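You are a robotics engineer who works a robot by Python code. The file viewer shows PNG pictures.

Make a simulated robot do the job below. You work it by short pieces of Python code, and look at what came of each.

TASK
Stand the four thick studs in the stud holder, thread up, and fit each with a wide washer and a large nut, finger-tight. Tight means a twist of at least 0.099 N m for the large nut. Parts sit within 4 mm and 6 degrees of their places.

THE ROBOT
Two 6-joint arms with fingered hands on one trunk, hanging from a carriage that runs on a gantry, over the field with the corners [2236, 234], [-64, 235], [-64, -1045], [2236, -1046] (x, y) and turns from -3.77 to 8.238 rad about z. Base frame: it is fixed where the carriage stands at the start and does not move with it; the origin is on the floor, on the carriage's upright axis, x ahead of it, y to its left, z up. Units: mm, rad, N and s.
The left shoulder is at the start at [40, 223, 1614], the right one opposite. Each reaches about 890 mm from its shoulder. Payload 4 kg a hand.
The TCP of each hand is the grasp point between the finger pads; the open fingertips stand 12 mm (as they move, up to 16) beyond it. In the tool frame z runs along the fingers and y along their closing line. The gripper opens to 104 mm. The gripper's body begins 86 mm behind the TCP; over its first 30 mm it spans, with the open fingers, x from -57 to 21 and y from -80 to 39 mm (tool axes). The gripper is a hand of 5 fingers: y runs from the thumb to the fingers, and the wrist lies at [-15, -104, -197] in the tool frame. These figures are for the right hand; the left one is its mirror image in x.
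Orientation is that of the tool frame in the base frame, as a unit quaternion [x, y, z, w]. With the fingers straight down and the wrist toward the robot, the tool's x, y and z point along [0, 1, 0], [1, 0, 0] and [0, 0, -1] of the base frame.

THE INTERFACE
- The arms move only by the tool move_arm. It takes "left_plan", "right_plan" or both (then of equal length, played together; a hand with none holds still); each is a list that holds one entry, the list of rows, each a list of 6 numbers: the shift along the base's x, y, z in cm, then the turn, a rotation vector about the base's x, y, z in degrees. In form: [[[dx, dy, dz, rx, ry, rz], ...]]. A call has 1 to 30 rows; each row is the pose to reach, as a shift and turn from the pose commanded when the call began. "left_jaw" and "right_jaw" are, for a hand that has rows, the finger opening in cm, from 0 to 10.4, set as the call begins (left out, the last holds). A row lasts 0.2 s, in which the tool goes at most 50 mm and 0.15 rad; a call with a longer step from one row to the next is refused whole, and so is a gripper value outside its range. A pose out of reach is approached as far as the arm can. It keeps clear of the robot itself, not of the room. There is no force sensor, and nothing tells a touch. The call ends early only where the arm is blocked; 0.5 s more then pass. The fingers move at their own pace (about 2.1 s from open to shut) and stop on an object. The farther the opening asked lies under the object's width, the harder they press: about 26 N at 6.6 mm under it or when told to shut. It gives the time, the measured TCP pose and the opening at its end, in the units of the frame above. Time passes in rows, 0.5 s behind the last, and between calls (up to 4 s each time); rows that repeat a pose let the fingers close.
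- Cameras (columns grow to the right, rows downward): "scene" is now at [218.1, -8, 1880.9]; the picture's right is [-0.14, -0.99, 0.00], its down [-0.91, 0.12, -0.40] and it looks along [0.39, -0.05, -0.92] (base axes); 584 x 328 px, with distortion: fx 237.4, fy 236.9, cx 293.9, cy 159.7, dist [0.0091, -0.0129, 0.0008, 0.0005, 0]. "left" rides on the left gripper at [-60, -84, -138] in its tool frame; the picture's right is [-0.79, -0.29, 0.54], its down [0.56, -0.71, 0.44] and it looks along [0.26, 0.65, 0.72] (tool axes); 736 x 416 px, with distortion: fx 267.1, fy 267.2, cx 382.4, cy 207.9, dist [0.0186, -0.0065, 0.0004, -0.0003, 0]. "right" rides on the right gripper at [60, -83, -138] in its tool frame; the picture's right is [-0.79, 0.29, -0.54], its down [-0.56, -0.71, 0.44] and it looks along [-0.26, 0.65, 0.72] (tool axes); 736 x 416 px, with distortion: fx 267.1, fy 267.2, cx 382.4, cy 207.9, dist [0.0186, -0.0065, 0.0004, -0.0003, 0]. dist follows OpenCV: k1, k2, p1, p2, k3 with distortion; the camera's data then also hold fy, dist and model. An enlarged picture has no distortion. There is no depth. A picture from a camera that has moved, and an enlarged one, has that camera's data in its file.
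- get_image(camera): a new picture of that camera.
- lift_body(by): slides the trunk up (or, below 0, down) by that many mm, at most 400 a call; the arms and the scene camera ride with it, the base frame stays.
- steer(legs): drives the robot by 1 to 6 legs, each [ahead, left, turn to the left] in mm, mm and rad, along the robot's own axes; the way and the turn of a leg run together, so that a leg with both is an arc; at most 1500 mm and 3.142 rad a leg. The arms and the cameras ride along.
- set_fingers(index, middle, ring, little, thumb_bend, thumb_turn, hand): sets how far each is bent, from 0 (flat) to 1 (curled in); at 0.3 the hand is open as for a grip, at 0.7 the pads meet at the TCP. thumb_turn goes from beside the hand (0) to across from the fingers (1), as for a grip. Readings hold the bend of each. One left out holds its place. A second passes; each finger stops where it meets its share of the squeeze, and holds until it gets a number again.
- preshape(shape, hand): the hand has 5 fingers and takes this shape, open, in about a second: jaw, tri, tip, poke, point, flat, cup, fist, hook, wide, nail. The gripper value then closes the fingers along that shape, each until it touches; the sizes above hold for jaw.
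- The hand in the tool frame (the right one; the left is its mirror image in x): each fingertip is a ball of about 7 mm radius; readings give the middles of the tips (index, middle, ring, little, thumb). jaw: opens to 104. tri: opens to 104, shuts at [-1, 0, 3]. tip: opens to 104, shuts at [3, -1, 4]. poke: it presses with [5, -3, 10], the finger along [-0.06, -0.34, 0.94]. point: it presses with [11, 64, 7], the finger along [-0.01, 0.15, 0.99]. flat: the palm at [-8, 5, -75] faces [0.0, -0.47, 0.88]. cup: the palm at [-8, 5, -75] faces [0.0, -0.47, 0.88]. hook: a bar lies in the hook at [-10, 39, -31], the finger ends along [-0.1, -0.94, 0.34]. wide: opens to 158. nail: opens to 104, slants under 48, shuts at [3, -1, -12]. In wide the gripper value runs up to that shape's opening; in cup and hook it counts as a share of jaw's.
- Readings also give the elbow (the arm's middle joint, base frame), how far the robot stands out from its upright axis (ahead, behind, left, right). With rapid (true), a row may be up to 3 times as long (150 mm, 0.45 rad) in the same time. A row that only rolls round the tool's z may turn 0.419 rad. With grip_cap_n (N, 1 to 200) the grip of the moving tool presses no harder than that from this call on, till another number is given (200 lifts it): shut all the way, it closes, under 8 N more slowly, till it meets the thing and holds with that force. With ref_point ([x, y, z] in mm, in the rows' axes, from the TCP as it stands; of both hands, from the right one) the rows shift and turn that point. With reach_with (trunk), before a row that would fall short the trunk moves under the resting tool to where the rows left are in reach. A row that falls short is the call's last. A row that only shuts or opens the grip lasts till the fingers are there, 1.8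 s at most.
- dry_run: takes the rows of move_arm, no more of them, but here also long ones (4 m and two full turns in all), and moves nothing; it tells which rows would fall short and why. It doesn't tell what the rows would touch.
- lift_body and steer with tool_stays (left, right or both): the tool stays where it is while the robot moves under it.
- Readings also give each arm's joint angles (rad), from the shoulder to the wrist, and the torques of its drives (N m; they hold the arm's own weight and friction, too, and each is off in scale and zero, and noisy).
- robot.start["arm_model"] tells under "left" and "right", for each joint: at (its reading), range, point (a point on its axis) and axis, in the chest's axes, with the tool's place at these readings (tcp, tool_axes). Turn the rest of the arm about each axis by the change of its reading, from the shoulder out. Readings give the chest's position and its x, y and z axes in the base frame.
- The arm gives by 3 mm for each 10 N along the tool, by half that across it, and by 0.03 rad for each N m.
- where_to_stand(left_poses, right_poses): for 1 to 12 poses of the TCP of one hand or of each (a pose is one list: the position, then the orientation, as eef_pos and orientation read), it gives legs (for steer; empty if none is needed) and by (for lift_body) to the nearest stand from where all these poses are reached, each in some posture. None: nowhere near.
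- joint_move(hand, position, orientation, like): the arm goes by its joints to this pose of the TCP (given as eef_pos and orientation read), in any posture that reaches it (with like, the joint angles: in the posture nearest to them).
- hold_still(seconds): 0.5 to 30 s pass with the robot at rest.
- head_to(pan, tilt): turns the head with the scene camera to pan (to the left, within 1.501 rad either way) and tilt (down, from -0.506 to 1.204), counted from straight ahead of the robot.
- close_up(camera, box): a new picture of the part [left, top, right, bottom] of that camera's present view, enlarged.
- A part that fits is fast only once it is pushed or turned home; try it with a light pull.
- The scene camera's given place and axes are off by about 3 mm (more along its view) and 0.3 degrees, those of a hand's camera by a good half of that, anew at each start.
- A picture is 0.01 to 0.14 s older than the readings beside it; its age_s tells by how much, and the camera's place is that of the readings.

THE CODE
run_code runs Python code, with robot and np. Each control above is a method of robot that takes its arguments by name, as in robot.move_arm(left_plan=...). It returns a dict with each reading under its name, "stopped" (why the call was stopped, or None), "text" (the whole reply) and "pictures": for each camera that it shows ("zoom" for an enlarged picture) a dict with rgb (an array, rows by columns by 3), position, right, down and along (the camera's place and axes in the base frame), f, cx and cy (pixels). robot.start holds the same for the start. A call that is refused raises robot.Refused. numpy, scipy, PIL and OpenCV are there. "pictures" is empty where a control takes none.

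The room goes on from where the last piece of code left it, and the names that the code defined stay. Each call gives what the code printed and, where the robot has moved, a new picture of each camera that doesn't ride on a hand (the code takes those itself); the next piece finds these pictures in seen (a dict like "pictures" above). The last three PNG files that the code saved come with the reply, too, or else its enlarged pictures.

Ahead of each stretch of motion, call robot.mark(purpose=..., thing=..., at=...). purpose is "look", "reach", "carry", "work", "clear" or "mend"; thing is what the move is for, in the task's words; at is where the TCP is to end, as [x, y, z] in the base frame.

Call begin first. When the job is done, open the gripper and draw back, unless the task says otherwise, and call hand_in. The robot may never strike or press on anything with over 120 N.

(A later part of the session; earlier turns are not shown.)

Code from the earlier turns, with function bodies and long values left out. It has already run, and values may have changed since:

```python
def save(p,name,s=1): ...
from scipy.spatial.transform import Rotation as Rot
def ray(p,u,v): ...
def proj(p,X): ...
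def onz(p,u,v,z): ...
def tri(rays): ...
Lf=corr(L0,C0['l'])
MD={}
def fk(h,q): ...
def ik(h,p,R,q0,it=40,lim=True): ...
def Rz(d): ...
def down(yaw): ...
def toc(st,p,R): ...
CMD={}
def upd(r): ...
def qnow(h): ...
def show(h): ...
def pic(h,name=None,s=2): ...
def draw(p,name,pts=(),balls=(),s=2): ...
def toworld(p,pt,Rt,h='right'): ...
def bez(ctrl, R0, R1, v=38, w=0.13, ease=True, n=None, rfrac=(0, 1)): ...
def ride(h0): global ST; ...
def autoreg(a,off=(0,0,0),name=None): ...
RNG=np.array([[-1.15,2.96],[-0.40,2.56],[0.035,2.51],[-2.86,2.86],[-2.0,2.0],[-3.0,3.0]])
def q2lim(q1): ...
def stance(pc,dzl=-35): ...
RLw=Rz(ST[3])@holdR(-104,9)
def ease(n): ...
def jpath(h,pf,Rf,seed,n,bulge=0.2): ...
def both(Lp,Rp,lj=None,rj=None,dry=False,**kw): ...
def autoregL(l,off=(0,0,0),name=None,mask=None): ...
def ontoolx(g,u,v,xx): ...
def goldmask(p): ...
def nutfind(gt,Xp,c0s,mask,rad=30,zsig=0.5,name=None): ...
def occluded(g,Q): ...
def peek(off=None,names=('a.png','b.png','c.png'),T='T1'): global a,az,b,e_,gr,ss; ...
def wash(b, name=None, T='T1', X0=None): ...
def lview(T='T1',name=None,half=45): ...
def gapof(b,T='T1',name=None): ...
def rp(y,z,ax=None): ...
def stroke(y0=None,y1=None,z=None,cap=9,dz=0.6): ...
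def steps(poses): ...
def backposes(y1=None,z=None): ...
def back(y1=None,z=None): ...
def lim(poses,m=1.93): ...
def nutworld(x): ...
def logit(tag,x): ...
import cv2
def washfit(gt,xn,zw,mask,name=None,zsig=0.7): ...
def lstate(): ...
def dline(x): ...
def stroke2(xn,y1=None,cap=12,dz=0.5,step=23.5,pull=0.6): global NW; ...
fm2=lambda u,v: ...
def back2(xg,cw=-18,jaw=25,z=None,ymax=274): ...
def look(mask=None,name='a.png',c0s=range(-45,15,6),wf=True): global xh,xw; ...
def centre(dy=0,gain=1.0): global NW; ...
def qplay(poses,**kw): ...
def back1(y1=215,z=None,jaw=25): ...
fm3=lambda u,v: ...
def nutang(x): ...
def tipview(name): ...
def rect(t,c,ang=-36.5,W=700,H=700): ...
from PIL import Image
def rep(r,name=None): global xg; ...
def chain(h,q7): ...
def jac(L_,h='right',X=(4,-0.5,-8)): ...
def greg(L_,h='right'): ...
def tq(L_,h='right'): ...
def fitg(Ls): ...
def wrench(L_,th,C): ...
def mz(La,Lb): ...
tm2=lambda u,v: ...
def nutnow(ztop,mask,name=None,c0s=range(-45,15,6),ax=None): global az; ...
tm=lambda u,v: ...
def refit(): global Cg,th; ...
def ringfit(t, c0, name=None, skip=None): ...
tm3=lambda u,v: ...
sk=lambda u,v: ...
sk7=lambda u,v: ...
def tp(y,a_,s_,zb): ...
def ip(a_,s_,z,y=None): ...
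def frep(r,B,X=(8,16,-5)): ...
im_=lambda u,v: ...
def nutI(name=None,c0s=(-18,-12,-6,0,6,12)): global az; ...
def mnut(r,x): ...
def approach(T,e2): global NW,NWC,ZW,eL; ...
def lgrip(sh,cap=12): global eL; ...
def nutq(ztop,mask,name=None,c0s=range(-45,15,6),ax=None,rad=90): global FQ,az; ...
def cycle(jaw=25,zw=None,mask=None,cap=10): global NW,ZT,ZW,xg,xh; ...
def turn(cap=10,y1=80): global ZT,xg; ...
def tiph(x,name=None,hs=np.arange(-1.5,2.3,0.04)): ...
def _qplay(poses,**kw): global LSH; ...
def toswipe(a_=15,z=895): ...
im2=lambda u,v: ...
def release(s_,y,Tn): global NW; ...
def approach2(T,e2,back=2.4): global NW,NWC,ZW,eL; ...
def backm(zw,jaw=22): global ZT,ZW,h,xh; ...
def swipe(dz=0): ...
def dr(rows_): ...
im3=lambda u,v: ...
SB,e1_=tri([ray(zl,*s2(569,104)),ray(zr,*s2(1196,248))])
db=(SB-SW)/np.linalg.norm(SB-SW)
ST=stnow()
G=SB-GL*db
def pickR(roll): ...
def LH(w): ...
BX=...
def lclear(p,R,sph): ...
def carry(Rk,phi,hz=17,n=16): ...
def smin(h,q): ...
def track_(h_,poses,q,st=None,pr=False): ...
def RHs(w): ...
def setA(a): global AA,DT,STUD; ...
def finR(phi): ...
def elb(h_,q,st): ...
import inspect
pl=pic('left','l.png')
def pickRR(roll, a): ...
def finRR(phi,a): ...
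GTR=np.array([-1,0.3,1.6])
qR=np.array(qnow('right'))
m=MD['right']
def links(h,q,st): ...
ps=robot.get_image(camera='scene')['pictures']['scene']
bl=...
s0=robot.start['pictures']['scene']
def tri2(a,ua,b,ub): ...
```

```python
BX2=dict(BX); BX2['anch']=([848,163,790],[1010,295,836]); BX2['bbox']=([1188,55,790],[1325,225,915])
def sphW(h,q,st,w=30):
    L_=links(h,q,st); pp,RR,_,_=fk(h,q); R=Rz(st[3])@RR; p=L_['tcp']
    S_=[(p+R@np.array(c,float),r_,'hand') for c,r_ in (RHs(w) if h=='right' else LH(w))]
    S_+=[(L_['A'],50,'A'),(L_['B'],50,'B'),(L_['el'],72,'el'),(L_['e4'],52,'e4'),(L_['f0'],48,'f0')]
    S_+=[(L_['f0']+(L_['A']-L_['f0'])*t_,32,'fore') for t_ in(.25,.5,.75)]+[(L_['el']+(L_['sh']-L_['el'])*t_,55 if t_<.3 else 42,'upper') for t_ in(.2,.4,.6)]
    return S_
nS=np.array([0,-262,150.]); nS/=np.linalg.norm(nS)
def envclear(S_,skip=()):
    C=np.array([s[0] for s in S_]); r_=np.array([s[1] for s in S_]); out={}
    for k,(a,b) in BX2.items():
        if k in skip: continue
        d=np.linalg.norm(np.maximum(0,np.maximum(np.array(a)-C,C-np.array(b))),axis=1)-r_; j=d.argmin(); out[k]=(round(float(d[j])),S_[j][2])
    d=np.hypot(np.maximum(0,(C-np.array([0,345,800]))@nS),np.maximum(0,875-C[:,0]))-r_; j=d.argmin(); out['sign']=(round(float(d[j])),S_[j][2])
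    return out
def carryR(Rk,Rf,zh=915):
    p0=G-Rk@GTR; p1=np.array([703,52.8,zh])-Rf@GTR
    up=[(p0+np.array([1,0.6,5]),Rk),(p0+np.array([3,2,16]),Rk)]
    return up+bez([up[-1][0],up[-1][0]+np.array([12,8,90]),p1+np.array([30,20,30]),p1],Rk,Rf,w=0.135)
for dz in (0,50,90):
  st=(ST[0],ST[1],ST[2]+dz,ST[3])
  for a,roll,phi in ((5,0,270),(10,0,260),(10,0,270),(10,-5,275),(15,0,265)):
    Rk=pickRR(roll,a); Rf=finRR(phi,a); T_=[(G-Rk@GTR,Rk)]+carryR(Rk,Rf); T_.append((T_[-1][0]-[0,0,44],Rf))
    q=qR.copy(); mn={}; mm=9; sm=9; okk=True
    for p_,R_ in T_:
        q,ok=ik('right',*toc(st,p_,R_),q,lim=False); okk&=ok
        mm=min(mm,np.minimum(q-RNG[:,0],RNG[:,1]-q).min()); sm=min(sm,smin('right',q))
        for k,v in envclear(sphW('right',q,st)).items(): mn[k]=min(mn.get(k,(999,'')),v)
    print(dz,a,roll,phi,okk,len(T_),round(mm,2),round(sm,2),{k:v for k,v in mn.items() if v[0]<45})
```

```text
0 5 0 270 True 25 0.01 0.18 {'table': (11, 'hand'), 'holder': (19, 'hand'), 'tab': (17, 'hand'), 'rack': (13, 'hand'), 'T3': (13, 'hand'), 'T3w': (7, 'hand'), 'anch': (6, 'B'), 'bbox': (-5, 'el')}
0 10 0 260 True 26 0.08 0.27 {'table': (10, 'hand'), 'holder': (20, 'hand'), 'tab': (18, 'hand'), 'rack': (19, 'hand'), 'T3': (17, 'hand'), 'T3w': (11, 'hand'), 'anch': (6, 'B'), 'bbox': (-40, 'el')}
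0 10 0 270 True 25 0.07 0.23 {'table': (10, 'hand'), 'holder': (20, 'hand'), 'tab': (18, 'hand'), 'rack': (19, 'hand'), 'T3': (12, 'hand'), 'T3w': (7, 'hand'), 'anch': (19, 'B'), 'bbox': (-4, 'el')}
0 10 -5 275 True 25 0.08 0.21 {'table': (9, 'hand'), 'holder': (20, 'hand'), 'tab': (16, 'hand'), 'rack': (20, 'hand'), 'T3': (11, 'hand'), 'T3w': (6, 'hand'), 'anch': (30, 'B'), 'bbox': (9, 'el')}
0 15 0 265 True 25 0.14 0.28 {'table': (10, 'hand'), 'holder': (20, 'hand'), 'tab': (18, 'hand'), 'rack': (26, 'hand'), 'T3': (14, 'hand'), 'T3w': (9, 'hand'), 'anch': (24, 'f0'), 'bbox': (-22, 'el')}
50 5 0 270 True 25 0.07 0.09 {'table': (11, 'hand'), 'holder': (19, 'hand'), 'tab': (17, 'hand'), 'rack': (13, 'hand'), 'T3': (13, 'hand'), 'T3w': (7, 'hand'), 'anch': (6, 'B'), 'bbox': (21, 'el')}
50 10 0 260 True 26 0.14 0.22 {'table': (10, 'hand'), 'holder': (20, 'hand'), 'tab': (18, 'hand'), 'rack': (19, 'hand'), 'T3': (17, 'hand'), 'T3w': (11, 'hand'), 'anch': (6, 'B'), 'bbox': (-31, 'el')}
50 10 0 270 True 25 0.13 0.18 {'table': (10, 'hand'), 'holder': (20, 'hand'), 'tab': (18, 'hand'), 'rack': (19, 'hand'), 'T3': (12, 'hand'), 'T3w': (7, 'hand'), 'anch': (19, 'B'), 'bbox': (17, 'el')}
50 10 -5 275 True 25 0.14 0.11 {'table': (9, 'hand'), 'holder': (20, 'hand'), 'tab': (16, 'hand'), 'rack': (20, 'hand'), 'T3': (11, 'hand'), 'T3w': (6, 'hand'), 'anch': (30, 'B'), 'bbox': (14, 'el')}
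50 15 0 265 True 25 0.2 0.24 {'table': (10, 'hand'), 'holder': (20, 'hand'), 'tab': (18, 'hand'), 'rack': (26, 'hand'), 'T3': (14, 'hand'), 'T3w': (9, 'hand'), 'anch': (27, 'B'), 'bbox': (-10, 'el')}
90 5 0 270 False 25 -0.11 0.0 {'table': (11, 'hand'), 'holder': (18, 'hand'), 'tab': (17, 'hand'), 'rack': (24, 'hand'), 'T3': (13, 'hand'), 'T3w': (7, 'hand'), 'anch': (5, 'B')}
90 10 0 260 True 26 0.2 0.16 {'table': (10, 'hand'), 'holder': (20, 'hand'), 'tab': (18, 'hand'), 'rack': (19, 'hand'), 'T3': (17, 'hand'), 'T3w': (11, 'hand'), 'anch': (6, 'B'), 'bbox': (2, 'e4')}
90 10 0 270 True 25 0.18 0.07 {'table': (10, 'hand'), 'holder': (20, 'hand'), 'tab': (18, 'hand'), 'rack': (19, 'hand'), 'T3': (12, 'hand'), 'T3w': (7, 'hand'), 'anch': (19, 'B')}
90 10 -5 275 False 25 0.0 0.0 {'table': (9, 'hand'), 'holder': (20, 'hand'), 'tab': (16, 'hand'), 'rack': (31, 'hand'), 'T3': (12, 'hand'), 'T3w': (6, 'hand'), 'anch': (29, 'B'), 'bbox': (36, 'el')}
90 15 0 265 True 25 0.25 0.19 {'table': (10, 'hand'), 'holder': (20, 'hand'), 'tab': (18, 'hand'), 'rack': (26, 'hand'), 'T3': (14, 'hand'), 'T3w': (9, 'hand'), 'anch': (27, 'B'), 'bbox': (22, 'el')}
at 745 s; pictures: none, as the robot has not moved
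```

```python
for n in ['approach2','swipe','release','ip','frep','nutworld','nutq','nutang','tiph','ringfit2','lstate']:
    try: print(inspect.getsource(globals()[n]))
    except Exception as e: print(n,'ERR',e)
qL=np.array(qnow('left')); print(CMD['left'][0],RLw.round(3))
res=[]
for dx in (-120,-90,-60,-30):
 for dy in (-40,0,40):
  for dz in (80,110,140,170):
   st=(ST[0]+dx,ST[1]+dy,ST[2]+dz,ST[3])
   ql,okl=ik('left',*toc(st,np.array([703.,48,882]),RLw),qL,lim=False); ql0,okl0=ik('left',*toc(st,*CMD['left']),qL,lim=False)
   qs,oks=ik('right',*toc(st,np.array([690.,62,894]),down(258)),qR,lim=False)
   if not(okl and oks and okl0): continue
   a,roll,phi=10,0,263
   Rk=pickRR(roll,a); Rf=finRR(phi,a); T_=[(G-Rk@GTR,Rk)]+carryR(Rk,Rf); T_.append((T_[-1][0]-[0,0,44],Rf))
   q=qR.copy(); mn={}; mm=9; sm=9; okk=True
   for p_,R_ in T_[::2]:
        q,ok=ik('right',*toc(st,p_,R_),q,lim=False); okk&=ok
        mm=min(mm,np.minimum(q-RNG[:,0],RNG[:,1]-q).min()); sm=min(sm,smin('right',q))
        for k,v in envclear(sphW('right',q,st)).items(): mn[k]=min(mn.get(k,(999,'')),v)
   if okk: print(dx,dy,dz,'R',round(mm,2),round(sm,2),mn['bbox'],mn['anch'],mn['sign'],'L',ql.round(2),round(smin('left',ql),2),'sw',qs.round(2),round(smin('right',qs),2))
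```

```text
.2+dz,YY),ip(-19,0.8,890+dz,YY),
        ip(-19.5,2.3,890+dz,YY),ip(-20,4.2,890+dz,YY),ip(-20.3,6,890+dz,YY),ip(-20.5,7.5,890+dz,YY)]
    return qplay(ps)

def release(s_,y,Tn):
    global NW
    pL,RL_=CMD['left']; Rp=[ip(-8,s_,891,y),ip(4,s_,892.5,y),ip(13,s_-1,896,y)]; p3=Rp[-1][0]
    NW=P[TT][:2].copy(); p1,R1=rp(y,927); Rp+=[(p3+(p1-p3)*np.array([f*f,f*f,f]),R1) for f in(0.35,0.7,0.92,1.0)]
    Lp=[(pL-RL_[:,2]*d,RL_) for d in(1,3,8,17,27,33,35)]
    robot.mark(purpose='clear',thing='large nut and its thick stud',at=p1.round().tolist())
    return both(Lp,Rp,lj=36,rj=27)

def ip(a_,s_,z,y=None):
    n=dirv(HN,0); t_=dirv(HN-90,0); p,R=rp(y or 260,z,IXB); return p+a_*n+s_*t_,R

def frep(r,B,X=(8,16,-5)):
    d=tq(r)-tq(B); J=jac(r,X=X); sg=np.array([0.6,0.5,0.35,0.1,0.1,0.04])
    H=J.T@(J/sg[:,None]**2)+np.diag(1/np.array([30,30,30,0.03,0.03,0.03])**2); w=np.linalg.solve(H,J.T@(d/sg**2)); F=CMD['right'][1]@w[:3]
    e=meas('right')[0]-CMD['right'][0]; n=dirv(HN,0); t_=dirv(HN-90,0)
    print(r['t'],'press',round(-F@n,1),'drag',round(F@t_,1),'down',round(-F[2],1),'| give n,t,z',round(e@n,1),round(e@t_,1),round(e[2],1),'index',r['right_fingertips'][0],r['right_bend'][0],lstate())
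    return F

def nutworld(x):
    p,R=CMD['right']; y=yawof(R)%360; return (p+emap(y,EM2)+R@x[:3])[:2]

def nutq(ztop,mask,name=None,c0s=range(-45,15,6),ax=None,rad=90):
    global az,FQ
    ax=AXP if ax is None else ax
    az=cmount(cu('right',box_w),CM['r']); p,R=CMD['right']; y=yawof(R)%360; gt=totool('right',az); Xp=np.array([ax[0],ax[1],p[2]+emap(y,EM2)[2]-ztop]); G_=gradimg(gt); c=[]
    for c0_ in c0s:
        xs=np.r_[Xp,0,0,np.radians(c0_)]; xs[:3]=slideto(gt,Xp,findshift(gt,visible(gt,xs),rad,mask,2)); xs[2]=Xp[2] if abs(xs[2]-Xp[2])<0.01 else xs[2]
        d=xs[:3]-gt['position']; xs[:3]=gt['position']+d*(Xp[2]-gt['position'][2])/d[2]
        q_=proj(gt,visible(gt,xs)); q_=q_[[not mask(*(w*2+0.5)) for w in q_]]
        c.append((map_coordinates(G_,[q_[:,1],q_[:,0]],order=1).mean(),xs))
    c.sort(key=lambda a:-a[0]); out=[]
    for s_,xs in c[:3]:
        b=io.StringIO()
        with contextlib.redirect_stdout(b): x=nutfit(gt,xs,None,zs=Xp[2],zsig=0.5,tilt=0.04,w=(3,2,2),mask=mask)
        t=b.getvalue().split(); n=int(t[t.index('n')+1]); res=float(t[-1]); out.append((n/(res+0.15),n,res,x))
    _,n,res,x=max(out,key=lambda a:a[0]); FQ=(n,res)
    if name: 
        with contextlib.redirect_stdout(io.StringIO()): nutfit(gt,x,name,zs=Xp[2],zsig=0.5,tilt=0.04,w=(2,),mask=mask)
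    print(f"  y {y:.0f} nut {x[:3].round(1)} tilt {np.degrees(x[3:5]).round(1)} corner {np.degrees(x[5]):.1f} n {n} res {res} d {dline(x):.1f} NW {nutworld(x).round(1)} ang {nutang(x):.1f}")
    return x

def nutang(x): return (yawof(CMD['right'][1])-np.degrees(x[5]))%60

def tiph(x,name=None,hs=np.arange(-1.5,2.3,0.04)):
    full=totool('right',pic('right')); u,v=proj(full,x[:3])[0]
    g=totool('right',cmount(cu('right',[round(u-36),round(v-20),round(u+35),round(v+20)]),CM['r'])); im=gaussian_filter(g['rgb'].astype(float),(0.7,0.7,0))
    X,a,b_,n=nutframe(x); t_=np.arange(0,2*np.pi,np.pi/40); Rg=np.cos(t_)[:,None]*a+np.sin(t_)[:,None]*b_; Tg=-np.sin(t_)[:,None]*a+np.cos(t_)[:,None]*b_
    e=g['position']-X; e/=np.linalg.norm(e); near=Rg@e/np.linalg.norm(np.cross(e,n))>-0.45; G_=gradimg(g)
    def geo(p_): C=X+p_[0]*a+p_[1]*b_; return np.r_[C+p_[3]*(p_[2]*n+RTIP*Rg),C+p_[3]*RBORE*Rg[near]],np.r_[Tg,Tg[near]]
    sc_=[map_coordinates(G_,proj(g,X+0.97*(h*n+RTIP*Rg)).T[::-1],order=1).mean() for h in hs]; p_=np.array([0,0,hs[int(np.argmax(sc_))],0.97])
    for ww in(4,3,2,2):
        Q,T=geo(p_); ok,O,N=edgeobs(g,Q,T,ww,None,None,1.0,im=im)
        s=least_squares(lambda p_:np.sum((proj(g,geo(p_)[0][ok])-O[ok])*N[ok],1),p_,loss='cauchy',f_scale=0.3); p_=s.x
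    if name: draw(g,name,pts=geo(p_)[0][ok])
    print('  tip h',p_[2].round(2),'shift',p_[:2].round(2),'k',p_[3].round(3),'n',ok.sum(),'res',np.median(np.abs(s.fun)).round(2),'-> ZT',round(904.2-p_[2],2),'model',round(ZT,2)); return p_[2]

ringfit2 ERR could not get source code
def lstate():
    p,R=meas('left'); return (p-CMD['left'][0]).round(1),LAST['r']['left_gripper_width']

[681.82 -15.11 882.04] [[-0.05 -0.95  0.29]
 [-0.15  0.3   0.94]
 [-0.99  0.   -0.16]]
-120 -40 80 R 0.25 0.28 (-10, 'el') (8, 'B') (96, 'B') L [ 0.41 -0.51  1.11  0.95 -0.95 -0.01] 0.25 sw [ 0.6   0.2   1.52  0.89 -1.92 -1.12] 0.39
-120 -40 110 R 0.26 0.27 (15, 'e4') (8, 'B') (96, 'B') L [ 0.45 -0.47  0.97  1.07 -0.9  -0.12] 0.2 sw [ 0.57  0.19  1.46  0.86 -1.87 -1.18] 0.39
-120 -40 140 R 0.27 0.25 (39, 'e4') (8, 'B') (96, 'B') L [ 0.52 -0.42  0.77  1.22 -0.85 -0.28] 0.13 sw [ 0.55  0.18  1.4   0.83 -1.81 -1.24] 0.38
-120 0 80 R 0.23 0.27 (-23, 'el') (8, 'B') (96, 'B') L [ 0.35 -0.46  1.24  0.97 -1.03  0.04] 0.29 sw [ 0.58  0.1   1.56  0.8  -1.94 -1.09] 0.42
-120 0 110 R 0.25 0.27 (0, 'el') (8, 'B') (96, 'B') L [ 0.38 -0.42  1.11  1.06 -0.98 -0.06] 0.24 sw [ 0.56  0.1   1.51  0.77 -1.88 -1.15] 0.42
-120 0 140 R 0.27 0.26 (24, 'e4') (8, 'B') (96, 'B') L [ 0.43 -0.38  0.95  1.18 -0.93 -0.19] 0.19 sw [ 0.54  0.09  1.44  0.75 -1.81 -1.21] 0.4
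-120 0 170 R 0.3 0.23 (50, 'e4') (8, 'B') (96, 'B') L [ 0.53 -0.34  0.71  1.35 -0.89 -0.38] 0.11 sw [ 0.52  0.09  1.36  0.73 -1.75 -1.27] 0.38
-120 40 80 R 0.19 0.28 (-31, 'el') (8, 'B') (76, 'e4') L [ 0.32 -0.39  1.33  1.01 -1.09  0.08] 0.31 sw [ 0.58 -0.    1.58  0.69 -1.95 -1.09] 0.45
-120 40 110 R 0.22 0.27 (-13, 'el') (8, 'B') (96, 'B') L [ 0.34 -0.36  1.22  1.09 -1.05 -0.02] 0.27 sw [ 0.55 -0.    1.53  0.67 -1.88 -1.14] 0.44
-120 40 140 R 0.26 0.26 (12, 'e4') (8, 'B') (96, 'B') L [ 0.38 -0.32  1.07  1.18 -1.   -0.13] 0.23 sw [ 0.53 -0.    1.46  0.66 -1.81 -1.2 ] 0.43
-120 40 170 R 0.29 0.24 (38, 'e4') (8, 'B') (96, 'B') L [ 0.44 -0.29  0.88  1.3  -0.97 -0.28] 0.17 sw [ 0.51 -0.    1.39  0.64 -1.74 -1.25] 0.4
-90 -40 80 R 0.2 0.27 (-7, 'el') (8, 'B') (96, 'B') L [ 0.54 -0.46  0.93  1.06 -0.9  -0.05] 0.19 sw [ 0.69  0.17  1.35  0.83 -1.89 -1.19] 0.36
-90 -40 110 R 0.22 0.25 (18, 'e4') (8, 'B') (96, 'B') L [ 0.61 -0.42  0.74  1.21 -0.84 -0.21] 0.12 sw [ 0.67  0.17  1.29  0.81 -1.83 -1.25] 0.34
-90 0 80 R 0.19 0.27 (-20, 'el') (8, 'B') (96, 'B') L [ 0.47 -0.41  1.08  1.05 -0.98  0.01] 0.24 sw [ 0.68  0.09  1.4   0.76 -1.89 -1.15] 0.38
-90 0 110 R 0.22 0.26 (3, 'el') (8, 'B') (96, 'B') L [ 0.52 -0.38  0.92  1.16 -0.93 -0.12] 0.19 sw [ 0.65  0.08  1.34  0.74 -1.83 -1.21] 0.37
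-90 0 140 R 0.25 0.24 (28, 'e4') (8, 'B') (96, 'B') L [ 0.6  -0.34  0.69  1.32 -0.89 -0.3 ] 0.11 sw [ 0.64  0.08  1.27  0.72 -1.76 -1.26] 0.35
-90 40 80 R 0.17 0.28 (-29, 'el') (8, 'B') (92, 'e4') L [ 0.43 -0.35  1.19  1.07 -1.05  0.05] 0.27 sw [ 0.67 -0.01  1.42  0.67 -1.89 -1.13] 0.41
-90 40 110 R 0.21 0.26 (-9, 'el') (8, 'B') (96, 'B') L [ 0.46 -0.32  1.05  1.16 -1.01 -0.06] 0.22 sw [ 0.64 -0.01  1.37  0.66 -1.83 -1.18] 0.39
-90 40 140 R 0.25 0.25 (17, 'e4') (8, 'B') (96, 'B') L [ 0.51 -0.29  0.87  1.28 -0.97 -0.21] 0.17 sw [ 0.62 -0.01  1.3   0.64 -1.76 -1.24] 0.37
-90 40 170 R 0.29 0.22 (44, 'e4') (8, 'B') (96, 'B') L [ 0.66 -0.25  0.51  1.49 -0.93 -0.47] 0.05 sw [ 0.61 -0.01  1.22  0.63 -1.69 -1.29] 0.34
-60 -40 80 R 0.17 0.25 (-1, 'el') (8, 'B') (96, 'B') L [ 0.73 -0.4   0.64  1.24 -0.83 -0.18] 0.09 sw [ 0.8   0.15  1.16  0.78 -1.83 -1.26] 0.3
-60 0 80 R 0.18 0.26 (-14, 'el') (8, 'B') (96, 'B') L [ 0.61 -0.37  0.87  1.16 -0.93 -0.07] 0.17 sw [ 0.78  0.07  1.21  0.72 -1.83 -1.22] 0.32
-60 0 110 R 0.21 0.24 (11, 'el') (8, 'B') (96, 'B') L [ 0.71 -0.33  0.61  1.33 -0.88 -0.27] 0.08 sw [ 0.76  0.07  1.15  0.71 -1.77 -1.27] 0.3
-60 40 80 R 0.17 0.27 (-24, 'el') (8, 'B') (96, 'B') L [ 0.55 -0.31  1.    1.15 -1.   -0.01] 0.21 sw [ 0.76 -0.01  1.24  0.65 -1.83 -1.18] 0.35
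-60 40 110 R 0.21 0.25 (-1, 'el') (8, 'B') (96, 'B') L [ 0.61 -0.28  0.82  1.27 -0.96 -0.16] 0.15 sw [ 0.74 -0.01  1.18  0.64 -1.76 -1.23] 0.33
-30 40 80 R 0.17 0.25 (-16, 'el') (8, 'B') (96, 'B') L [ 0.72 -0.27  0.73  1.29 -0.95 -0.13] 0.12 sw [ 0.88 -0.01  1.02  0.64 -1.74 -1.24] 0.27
at 745 s; pictures: none, as the robot has not moved
```

```python
def crop(p,box,s):
    return Image.fromarray(p['rgb'].astype(np.uint8)).crop(box).resize(((box[2]-box[0])*s,(box[3]-box[1])*s),Image.BICUBIC)
crop(s0,(215,45,275,95),14).save('a.png'); crop(Lf,(345,0,425,60),12).save('b.png')
save(robot.start['pictures']['right'],'c.png',2)
```

```text
at 745 s; pictures: a.png, b.png, c.png
```

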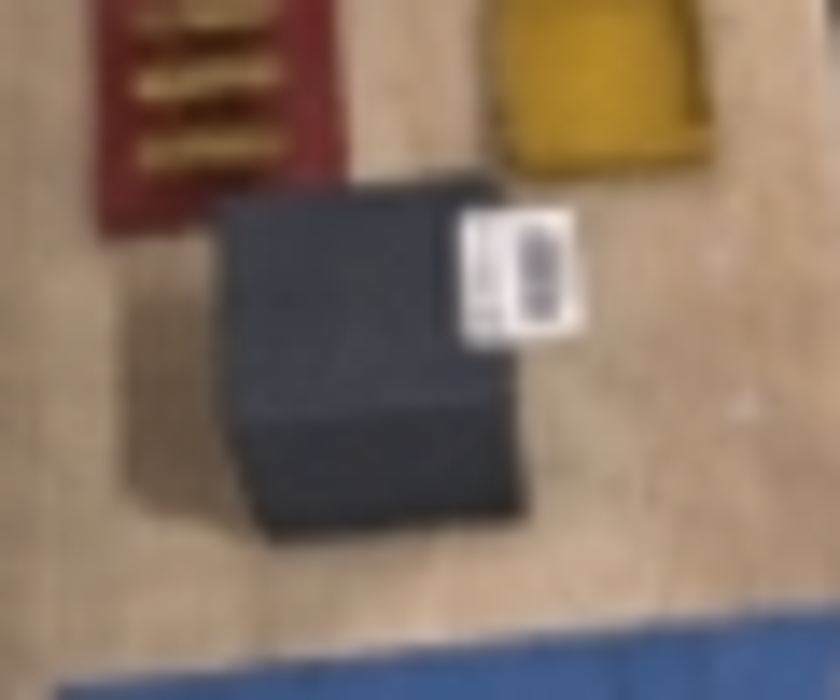

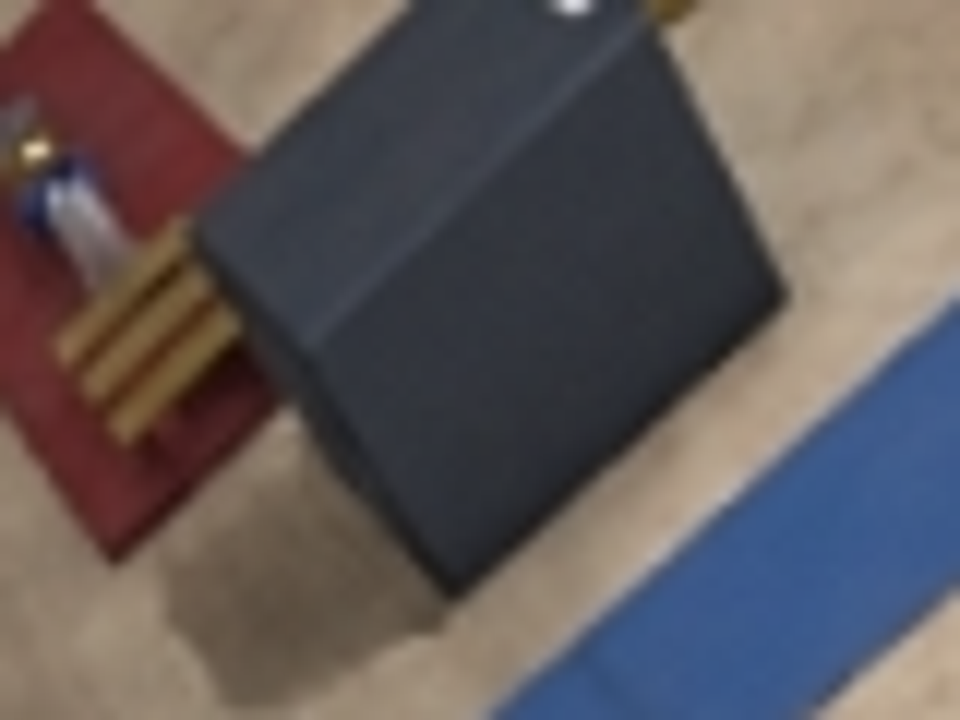

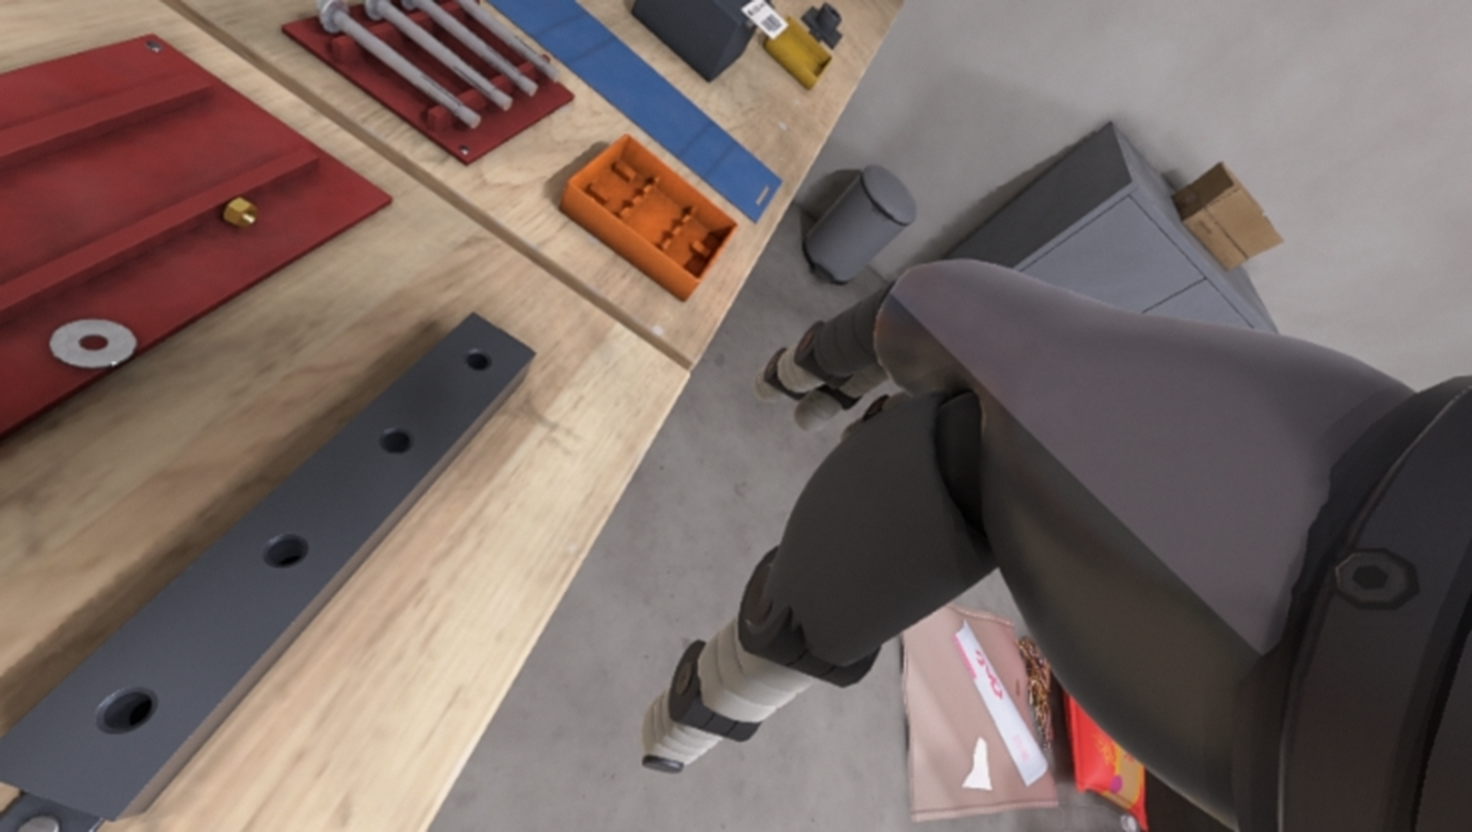

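```python
print(tri2(s0,(231.6,74.5),Lf,(370.8,28.8)),tri2(s0,(233.6,83.1),Lf,(382.3,49.5)),tri2(s0,(230,59),Lf,(360.4,19)),tri2(s0,(250.8,72.9),Lf,(398.8,1)))
print(onz(Lf,382.3,49.5,798.3).round(),onz(s0,233.6,83.1,798.3).round())
b_=onz(Lf,382.3,49.5,798.3); o,d=ray(Lf,370.8,28.8); print('top via left',(o+d*(b_[0]-o[0])/d[0]).round())
b_=onz(s0,233.6,83.1,798.3); o,d=ray(s0,231.6,74.5); print('top via scene',(o+d*(b_[0]-o[0])/d[0]).round())
r0=robot.start['pictures']['right']; print('label',tri2(s0,(256.1,68.5),r0,(388.5,19)))
```

```text
(array([1203.,  200.,  869.]), 6.0) (array([1202.,  204.,  802.]), 7.0) (array([1315.,  204.,  872.]), 7.7) (array([1197.,   96.,  873.]), 3.2)
[1207.  200.  798.] [1208.  208.  798.]
top via left [1207.  197.  866.]
top via scene [1208.  203.  866.]
label (array([1220.,   61.,  879.]), 9.5)
at 745 s; pictures: none, as the robot has not moved
```

```python
BX2['bbox']=([1197,55,790],[1322,210,884])
def Wfk(h,q,st):
    pp,RR,_,_=fk(h,q); return np.array(st[:3])+Rz(st[3])@pp,Rz(st[3])@RR
def carryJ(Rk,Rf,st,p0,p1,n=19):
    # turn as the joints would by themselves; the grip point goes on a smooth arc
    qa,_=ik('right',*toc(st,p0+[0,0,30],Rk),[0.65,0.25,1.3,1.1,-1.9,-2.1],lim=False); qb,_=ik('right',*toc(st,p1,Rf),[0.6,0.3,1.1,1.5,-1.1,0.1],lim=False)
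    up=[(p0+np.array([1,0.6,5]),Rk),(p0+np.array([3,2,17]),Rk)]
    Rs=[Wfk('right',qa+(qb-qa)*t_,st)[1] for t_ in np.linspace(0,1,201)]; Ls=np.r_[0,np.cumsum([np.linalg.norm(Rot.from_matrix(b@a.T).as_rotvec()) for a,b in zip(Rs,Rs[1:])])]
    n=int(np.ceil(Ls[-1]/0.14+1.1)); w_=np.ones(n); w_[0]=0.5; w_[-1]=0.4; ss=np.cumsum(w_)/w_.sum(); C=np.array([up[-1][0],up[-1][0]+[0,0,110],p1+[12,8,12],p1])
    out=[]
    for s_ in ss:
        t_=np.interp(s_*Ls[-1],Ls,np.linspace(0,1,201)); u=s_
        out.append(((1-u)**3*C[0]+3*(1-u)**2*u*C[1]+3*(1-u)*u*u*C[2]+u**3*C[3],Wfk('right',qa+(qb-qa)*t_,st)[1] if s_<0.9999 else Rf))
    return up+out
def studclear(T_,a):
    D=np.array([-np.cos(np.radians(a)),0,np.sin(np.radians(a))]); mn={}
    for p_,R_ in T_:
        S_=[(p_+R_@(GTR+D*s_),5,'stud%d'%s_) for s_ in(-20,0,20,40,58.5)]+[(p_+R_@(GTR-D*28),11,'nut')]
        for k,v in envclear(S_).items(): mn[k]=min(mn.get(k,(999,'')),v)
    return {k:v for k,v in mn.items() if v[0]<40}
for dz in (0,40,60,80):
  st=(ST[0],ST[1],ST[2]+dz,ST[3])
  for a,roll,phi in ((10,0,266),(10,-4,270),(12,-4,268),(8,-4,272)):
    Rk=pickRR(roll,a); Rf=finRR(phi,a); Tc=carryJ(Rk,Rf,st,G-Rk@GTR,np.array([703,52.8,915])-Rf@GTR); T_=[(G-Rk@GTR,Rk)]+Tc; T_.append((T_[-1][0]-[0,0,43],Rf))
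    q=qR.copy(); mn={}; mm=9; sm=9; okk=True
    for p_,R_ in T_:
        q,ok=ik('right',*toc(st,p_,R_),q,lim=False); okk&=ok
        mm=min(mm,np.minimum(q-RNG[:,0],RNG[:,1]-q).min()); sm=min(sm,smin('right',q))
        for k,v in envclear(sphW('right',q,st)).items(): mn[k]=min(mn.get(k,(999,'')),v)
    print(dz,a,roll,phi,okk,len(T_),round(mm,2),round(sm,2),{k:v for k,v in mn.items() if k in('anch','bbox','T3w','table')})
print(studclear(Tc[3:],a))
```

```text
0 10 0 266 True 25 0.07 0.26 {'table': (10, 'hand'), 'T3w': (8, 'hand'), 'anch': (13, 'B'), 'bbox': (-6, 'el')}
0 10 -4 270 True 25 0.09 0.25 {'table': (9, 'hand'), 'T3w': (7, 'hand'), 'anch': (20, 'B'), 'bbox': (12, 'el')}
0 12 -4 268 True 25 0.12 0.26 {'table': (9, 'hand'), 'T3w': (8, 'hand'), 'anch': (22, 'B'), 'bbox': (3, 'el')}
0 8 -4 272 True 25 0.06 0.22 {'table': (9, 'hand'), 'T3w': (6, 'hand'), 'anch': (19, 'B'), 'bbox': (22, 'el')}
40 10 0 266 True 25 0.13 0.23 {'table': (10, 'hand'), 'T3w': (8, 'hand'), 'anch': (13, 'B'), 'bbox': (16, 'el')}
40 10 -4 270 True 25 0.15 0.2 {'table': (9, 'hand'), 'T3w': (7, 'hand'), 'anch': (20, 'B'), 'bbox': (36, 'el')}
40 12 -4 268 True 25 0.17 0.23 {'table': (9, 'hand'), 'T3w': (8, 'hand'), 'anch': (22, 'B'), 'bbox': (25, 'el')}
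40 8 -4 272 True 25 0.12 0.17 {'table': (9, 'hand'), 'T3w': (6, 'hand'), 'anch': (19, 'B'), 'bbox': (45, 'el')}
60 10 0 266 True 25 0.16 0.2 {'table': (10, 'hand'), 'T3w': (8, 'hand'), 'anch': (13, 'B'), 'bbox': (32, 'el')}
60 10 -4 270 True 25 0.18 0.17 {'table': (9, 'hand'), 'T3w': (7, 'hand'), 'anch': (20, 'B'), 'bbox': (49, 'el')}
60 12 -4 268 True 25 0.2 0.2 {'table': (9, 'hand'), 'T3w': (8, 'hand'), 'anch': (22, 'B'), 'bbox': (41, 'el')}
60 8 -4 272 True 25 0.16 0.12 {'table': (9, 'hand'), 'T3w': (6, 'hand'), 'anch': (19, 'B'), 'bbox': (55, 'el')}
80 10 0 266 True 25 0.19 0.17 {'table': (10, 'hand'), 'T3w': (8, 'hand'), 'anch': (13, 'B'), 'bbox': (50, 'e4')}
80 10 -4 270 True 25 0.21 0.12 {'table': (9, 'hand'), 'T3w': (7, 'hand'), 'anch': (20, 'B'), 'bbox': (62, 'el')}
80 12 -4 268 True 25 0.24 0.16 {'table': (9, 'hand'), 'T3w': (8, 'hand'), 'anch': (22, 'B'), 'bbox': (56, 'el')}
80 8 -4 272 False 25 0.19 0.04 {'table': (9, 'hand'), 'T3w': (6, 'hand'), 'anch': (18, 'B'), 'bbox': (67, 'el')}
{'holder': (17, 'stud58'), 'T3w': (39, 'stud58')}
at 745 s; pictures: none, as the robot has not moved
```

```python
pL,RL_=CMD['left']; im=np.ascontiguousarray(np.array(Image.fromarray(pl['rgb'].astype(np.uint8)).resize((1472,832),Image.LANCZOS)))
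cands={'ride':(pL+[0,0,60],RL_),'back':(pL+[0,-30,25],RL_),'turn':(pL+[5,-15,40],Rz(20)@RL_),'turn2':(pL+[-10,-25,45],Rz(25)@RL_),'x+':(pL+[50,-20,20],RL_)}
st=(ST[0],ST[1],ST[2]+60,ST[3])
for (k,(p_,R_)),col in zip(cands.items(),[(255,0,0),(0,255,0),(0,0,255),(255,0,255),(0,255,255)]):
    g_=toworld(pl,p_,R_,'left'); uv=proj(g_,[[703,52.8,z_] for z_ in(834.5,851,870,890,910,945)])*2
    for i,(u,v) in enumerate(uv): cv2.circle(im,(int(u),int(v)),8 if i==0 else 4,col,-1)
    q,ok=ik('left',*toc(st,p_,R_),qL,lim=False); print(k,col,ok,q.round(2),round(smin('left',q),2),q2lim(q[0]).round(2),g_['position'].round())
Image.fromarray(im).save('a.png')
```

```text
ride (255, 0, 0) True [ 0.87 -0.23  0.73  1.24 -1.01  0.04] 0.13 -0.4 [ 725. -163. 1023.]
back (0, 255, 0) True [ 0.91 -0.17  0.56  1.38 -1.02 -0.13] 0.06 -0.4 [ 725. -193.  988.]
turn (0, 0, 255) True [ 0.52 -0.35  1.21  0.86 -0.76  0.32] 0.26 -0.27 [ 778. -154. 1003.]
turn2 (255, 0, 255) True [ 0.52 -0.37  1.23  0.78 -0.69  0.39] 0.26 -0.27 [ 774. -156. 1008.]
x+ (0, 255, 255) True [ 0.61 -0.24  1.06  1.17 -1.08  0.1 ] 0.23 -0.31 [ 775. -183.  983.]
at 745 s; pictures: a.png
```

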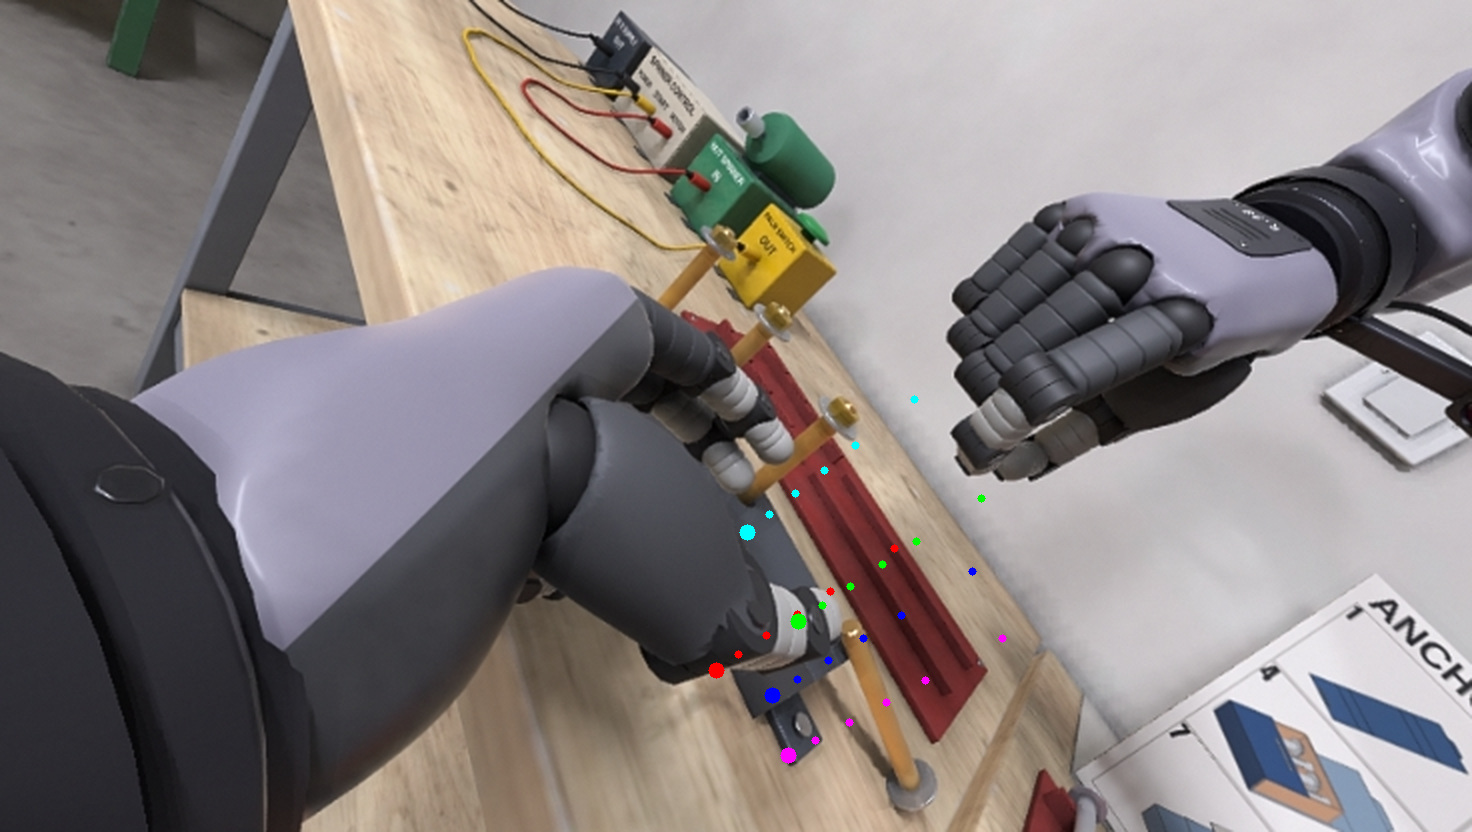

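```python
ST_good=ST; AR=11; GTR=np.array([-1,0.3,1.2]); Rk=pickRR(-3,AR); Rf=finRR(268,AR)
robot.mark(purpose='mend',thing='thick stud',at=(G-Rk@GTR).round().tolist())
h0=ST; r=upd(robot.lift_body(by=60)); ride(h0); print(ST); show('left'); show('right')
r=upd(robot.preshape(shape='tri',hand='right')); show('right'); print(r['right_fingertips'])
```

```text
(1350.6, -174.9, 1228.2, np.float64(176.72673375890233))
t=746.0 left p=[680.4 -14.2 939.9] w=43.4 q=[ 0.88 -0.23  0.72  1.25 -1.    0.03] err=[-2.32  1.31  0.66] rot=[ 0.1  -0.13  0.01]
t=746.0 right p=[687.3  65.6 984.9] w=38.7 q=[ 1.17  0.05  0.81  0.67 -1.85 -1.26] err=[2.7 2.5 6.5] rot=[-0.37 -0.32  0.46]
t=746.9 right p=[686.7  64.7 986. ] w=93.9 q=[ 1.17  0.05  0.81  0.67 -1.85 -1.26] err=[2.1 1.6 7.6] rot=[-0.37 -0.32  0.46]
[[11.1, 57.1, 2.9], [-9.3, 55.5, 4.1], [-25.4, -6.9, -55.8], [-41.8, -8.3, -62.2], [-0.1, -57.9, 1.4]]
at 747 s; pictures: scene
```

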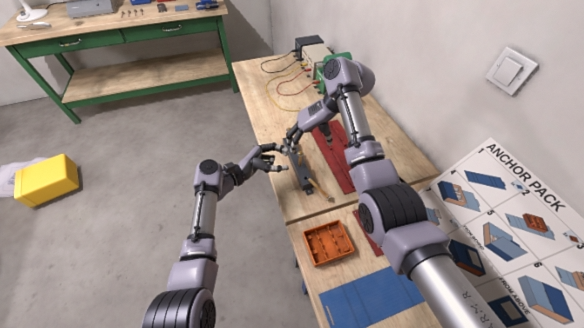

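```python
dd=np.array([ST_good[0],ST_good[1],ST_good[2]+60])-np.array(ST[:3]); ST=(ST_good[0],ST_good[1],ST_good[2]+60,ST_good[3])
for h in('left','right'): CMD[h]=(CMD[h][0]+dd,CMD[h][1]); show(h)
eR=np.array([4,2.5,2.2])
pp_=G-Rk@GTR-Rk[:,2]*42-eR
p0,R0=CMD['right']; Rp=bez([p0,(p0+pp_)/2+[10,8,10],pp_-Rk[:,2]*40,pp_],R0,Rk,v=30)
pL,RL_=CMD['left']; Bw=links('left',np.array(qnow('left')),ST)['B']; pL2=Bw+Rz(12)@(pL-Bw); Lp=bez([pL,pL2],RL_,Rz(12)@RL_,n=len(Rp))
q=np.array(qnow('right')); mn={}
for p_,R_ in Rp:
    q,ok=ik('right',*toc(ST,p_,R_),q,lim=False); print(p_.round(),q.round(2),ok)
    for k,v in envclear(sphW('right',q,ST,60)).items(): mn[k]=min(mn.get(k,(999,'')),v)
print(mn); print(pL2, lclear(pL2,Rz(12)@RL_,LH(43)))
print(both(Lp,Rp,dry=True))
```

```text
t=746.9 left p=[680.1 -14.  940.3] w=43.4 q=[ 0.88 -0.23  0.72  1.24 -1.    0.03] err=[-1.72  1.11 -1.74] rot=[ 0.1  -0.13  0.01]
t=746.9 right p=[686.7  64.7 986. ] w=93.9 q=[ 1.17  0.05  0.81  0.67 -1.85 -1.26] err=[3.  1.2 4.8] rot=[-0.37 -0.32  0.46]
[692.  67. 974.] [ 1.11  0.06  0.9   0.68 -1.86 -1.3 ] True
[708.  74. 960.] [ 1.    0.09  1.08  0.75 -1.9  -1.37] True
[724.  80. 946.] [ 0.9   0.12  1.22  0.82 -1.92 -1.46] True
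[740.  87. 932.] [ 0.81  0.16  1.33  0.9  -1.93 -1.55] True
[756.  93. 917.] [ 0.73  0.2   1.41  0.98 -1.92 -1.65] True
[771.  98. 901.] [ 0.66  0.24  1.47  1.05 -1.91 -1.76] True
[784. 102. 883.] [ 0.59  0.28  1.5   1.11 -1.88 -1.89] True
[787. 102. 862.] [ 0.56  0.29  1.48  1.13 -1.85 -2.06] True
[784. 100. 854.] [ 0.56  0.28  1.44  1.13 -1.84 -2.13] True
{'table': (40, 'hand'), 'holder': (62, 'hand'), 'tab': (56, 'hand'), 'rack': (45, 'hand'), 'tray': (52, 'hand'), 'T1': (156, 'hand'), 'T1w': (151, 'hand'), 'T2': (105, 'hand'), 'T2w': (101, 'hand'), 'T3': (66, 'hand'), 'T3w': (63, 'hand'), 'anch': (75, 'hand'), 'bbox': (36, 'el'), 'sign': (142, 'hand')}
[637.2  -27.9  942.04] (65.9, 'T2w', (10, 28.5, 3))
every row is in reach
at 747 s; pictures: scene
```

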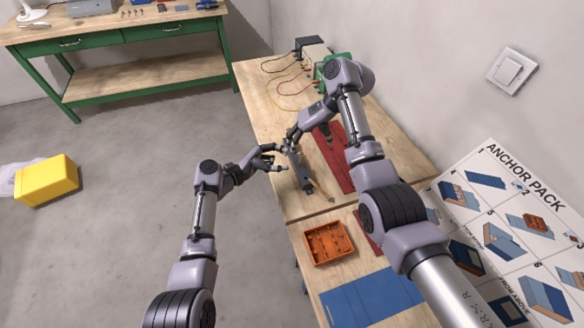

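```python
r=both(Lp,Rp,lj=36,rj=30); print(r['chest position'],r['right_fingertips'],r['right_elbow'])
pr=pic('right'); e_,gR=autoreg(pr,eR)
pts=[SB+(-db)*s_ for s_ in np.arange(0,100,10)]
draw(gR,'a.png',pts=pts)
pl=pic('left'); eL2,gL=autoregL(pl,(-1,1.2,-0.2)); draw(gL,'b.png',pts=pts+[[703,52.8,834.5]])
```

```text
t=749.2 left p=[636.1 -29.1 941.6] w=35.8 q=[ 0.87 -0.24  0.72  1.2  -0.8   0.09] err=[-1.1  -1.2  -0.44] rot=[ 0.21 -0.06  0.14]
t=749.2 right p=[787.3 101.  857.2] w=29.4 q=[ 0.56  0.29  1.46  1.14 -1.86 -2.12] err=[3.25 1.35 3.67] rot=[ 0.21 -0.26  0.59]
[1350.3, -174.9, 1228.2] [[7.0, 20.7, 4.1], [-9.1, 22.0, 4.2], [-25.4, -6.9, -55.8], [-42.2, -10.5, -62.1], [0.2, -22.5, 3.2]] [1125.6, 159.6, 963.4]
true-cmd [2.47 0.47 2.75] rot [0.02 0.02 0.18] n 69 res 0.06
L true-cmd [-2.34  4.61 -4.28] rot [ 0.52 -0.02  0.02] n 121 res 0.15
at 749 s; pictures: scene, a.png, b.png
```

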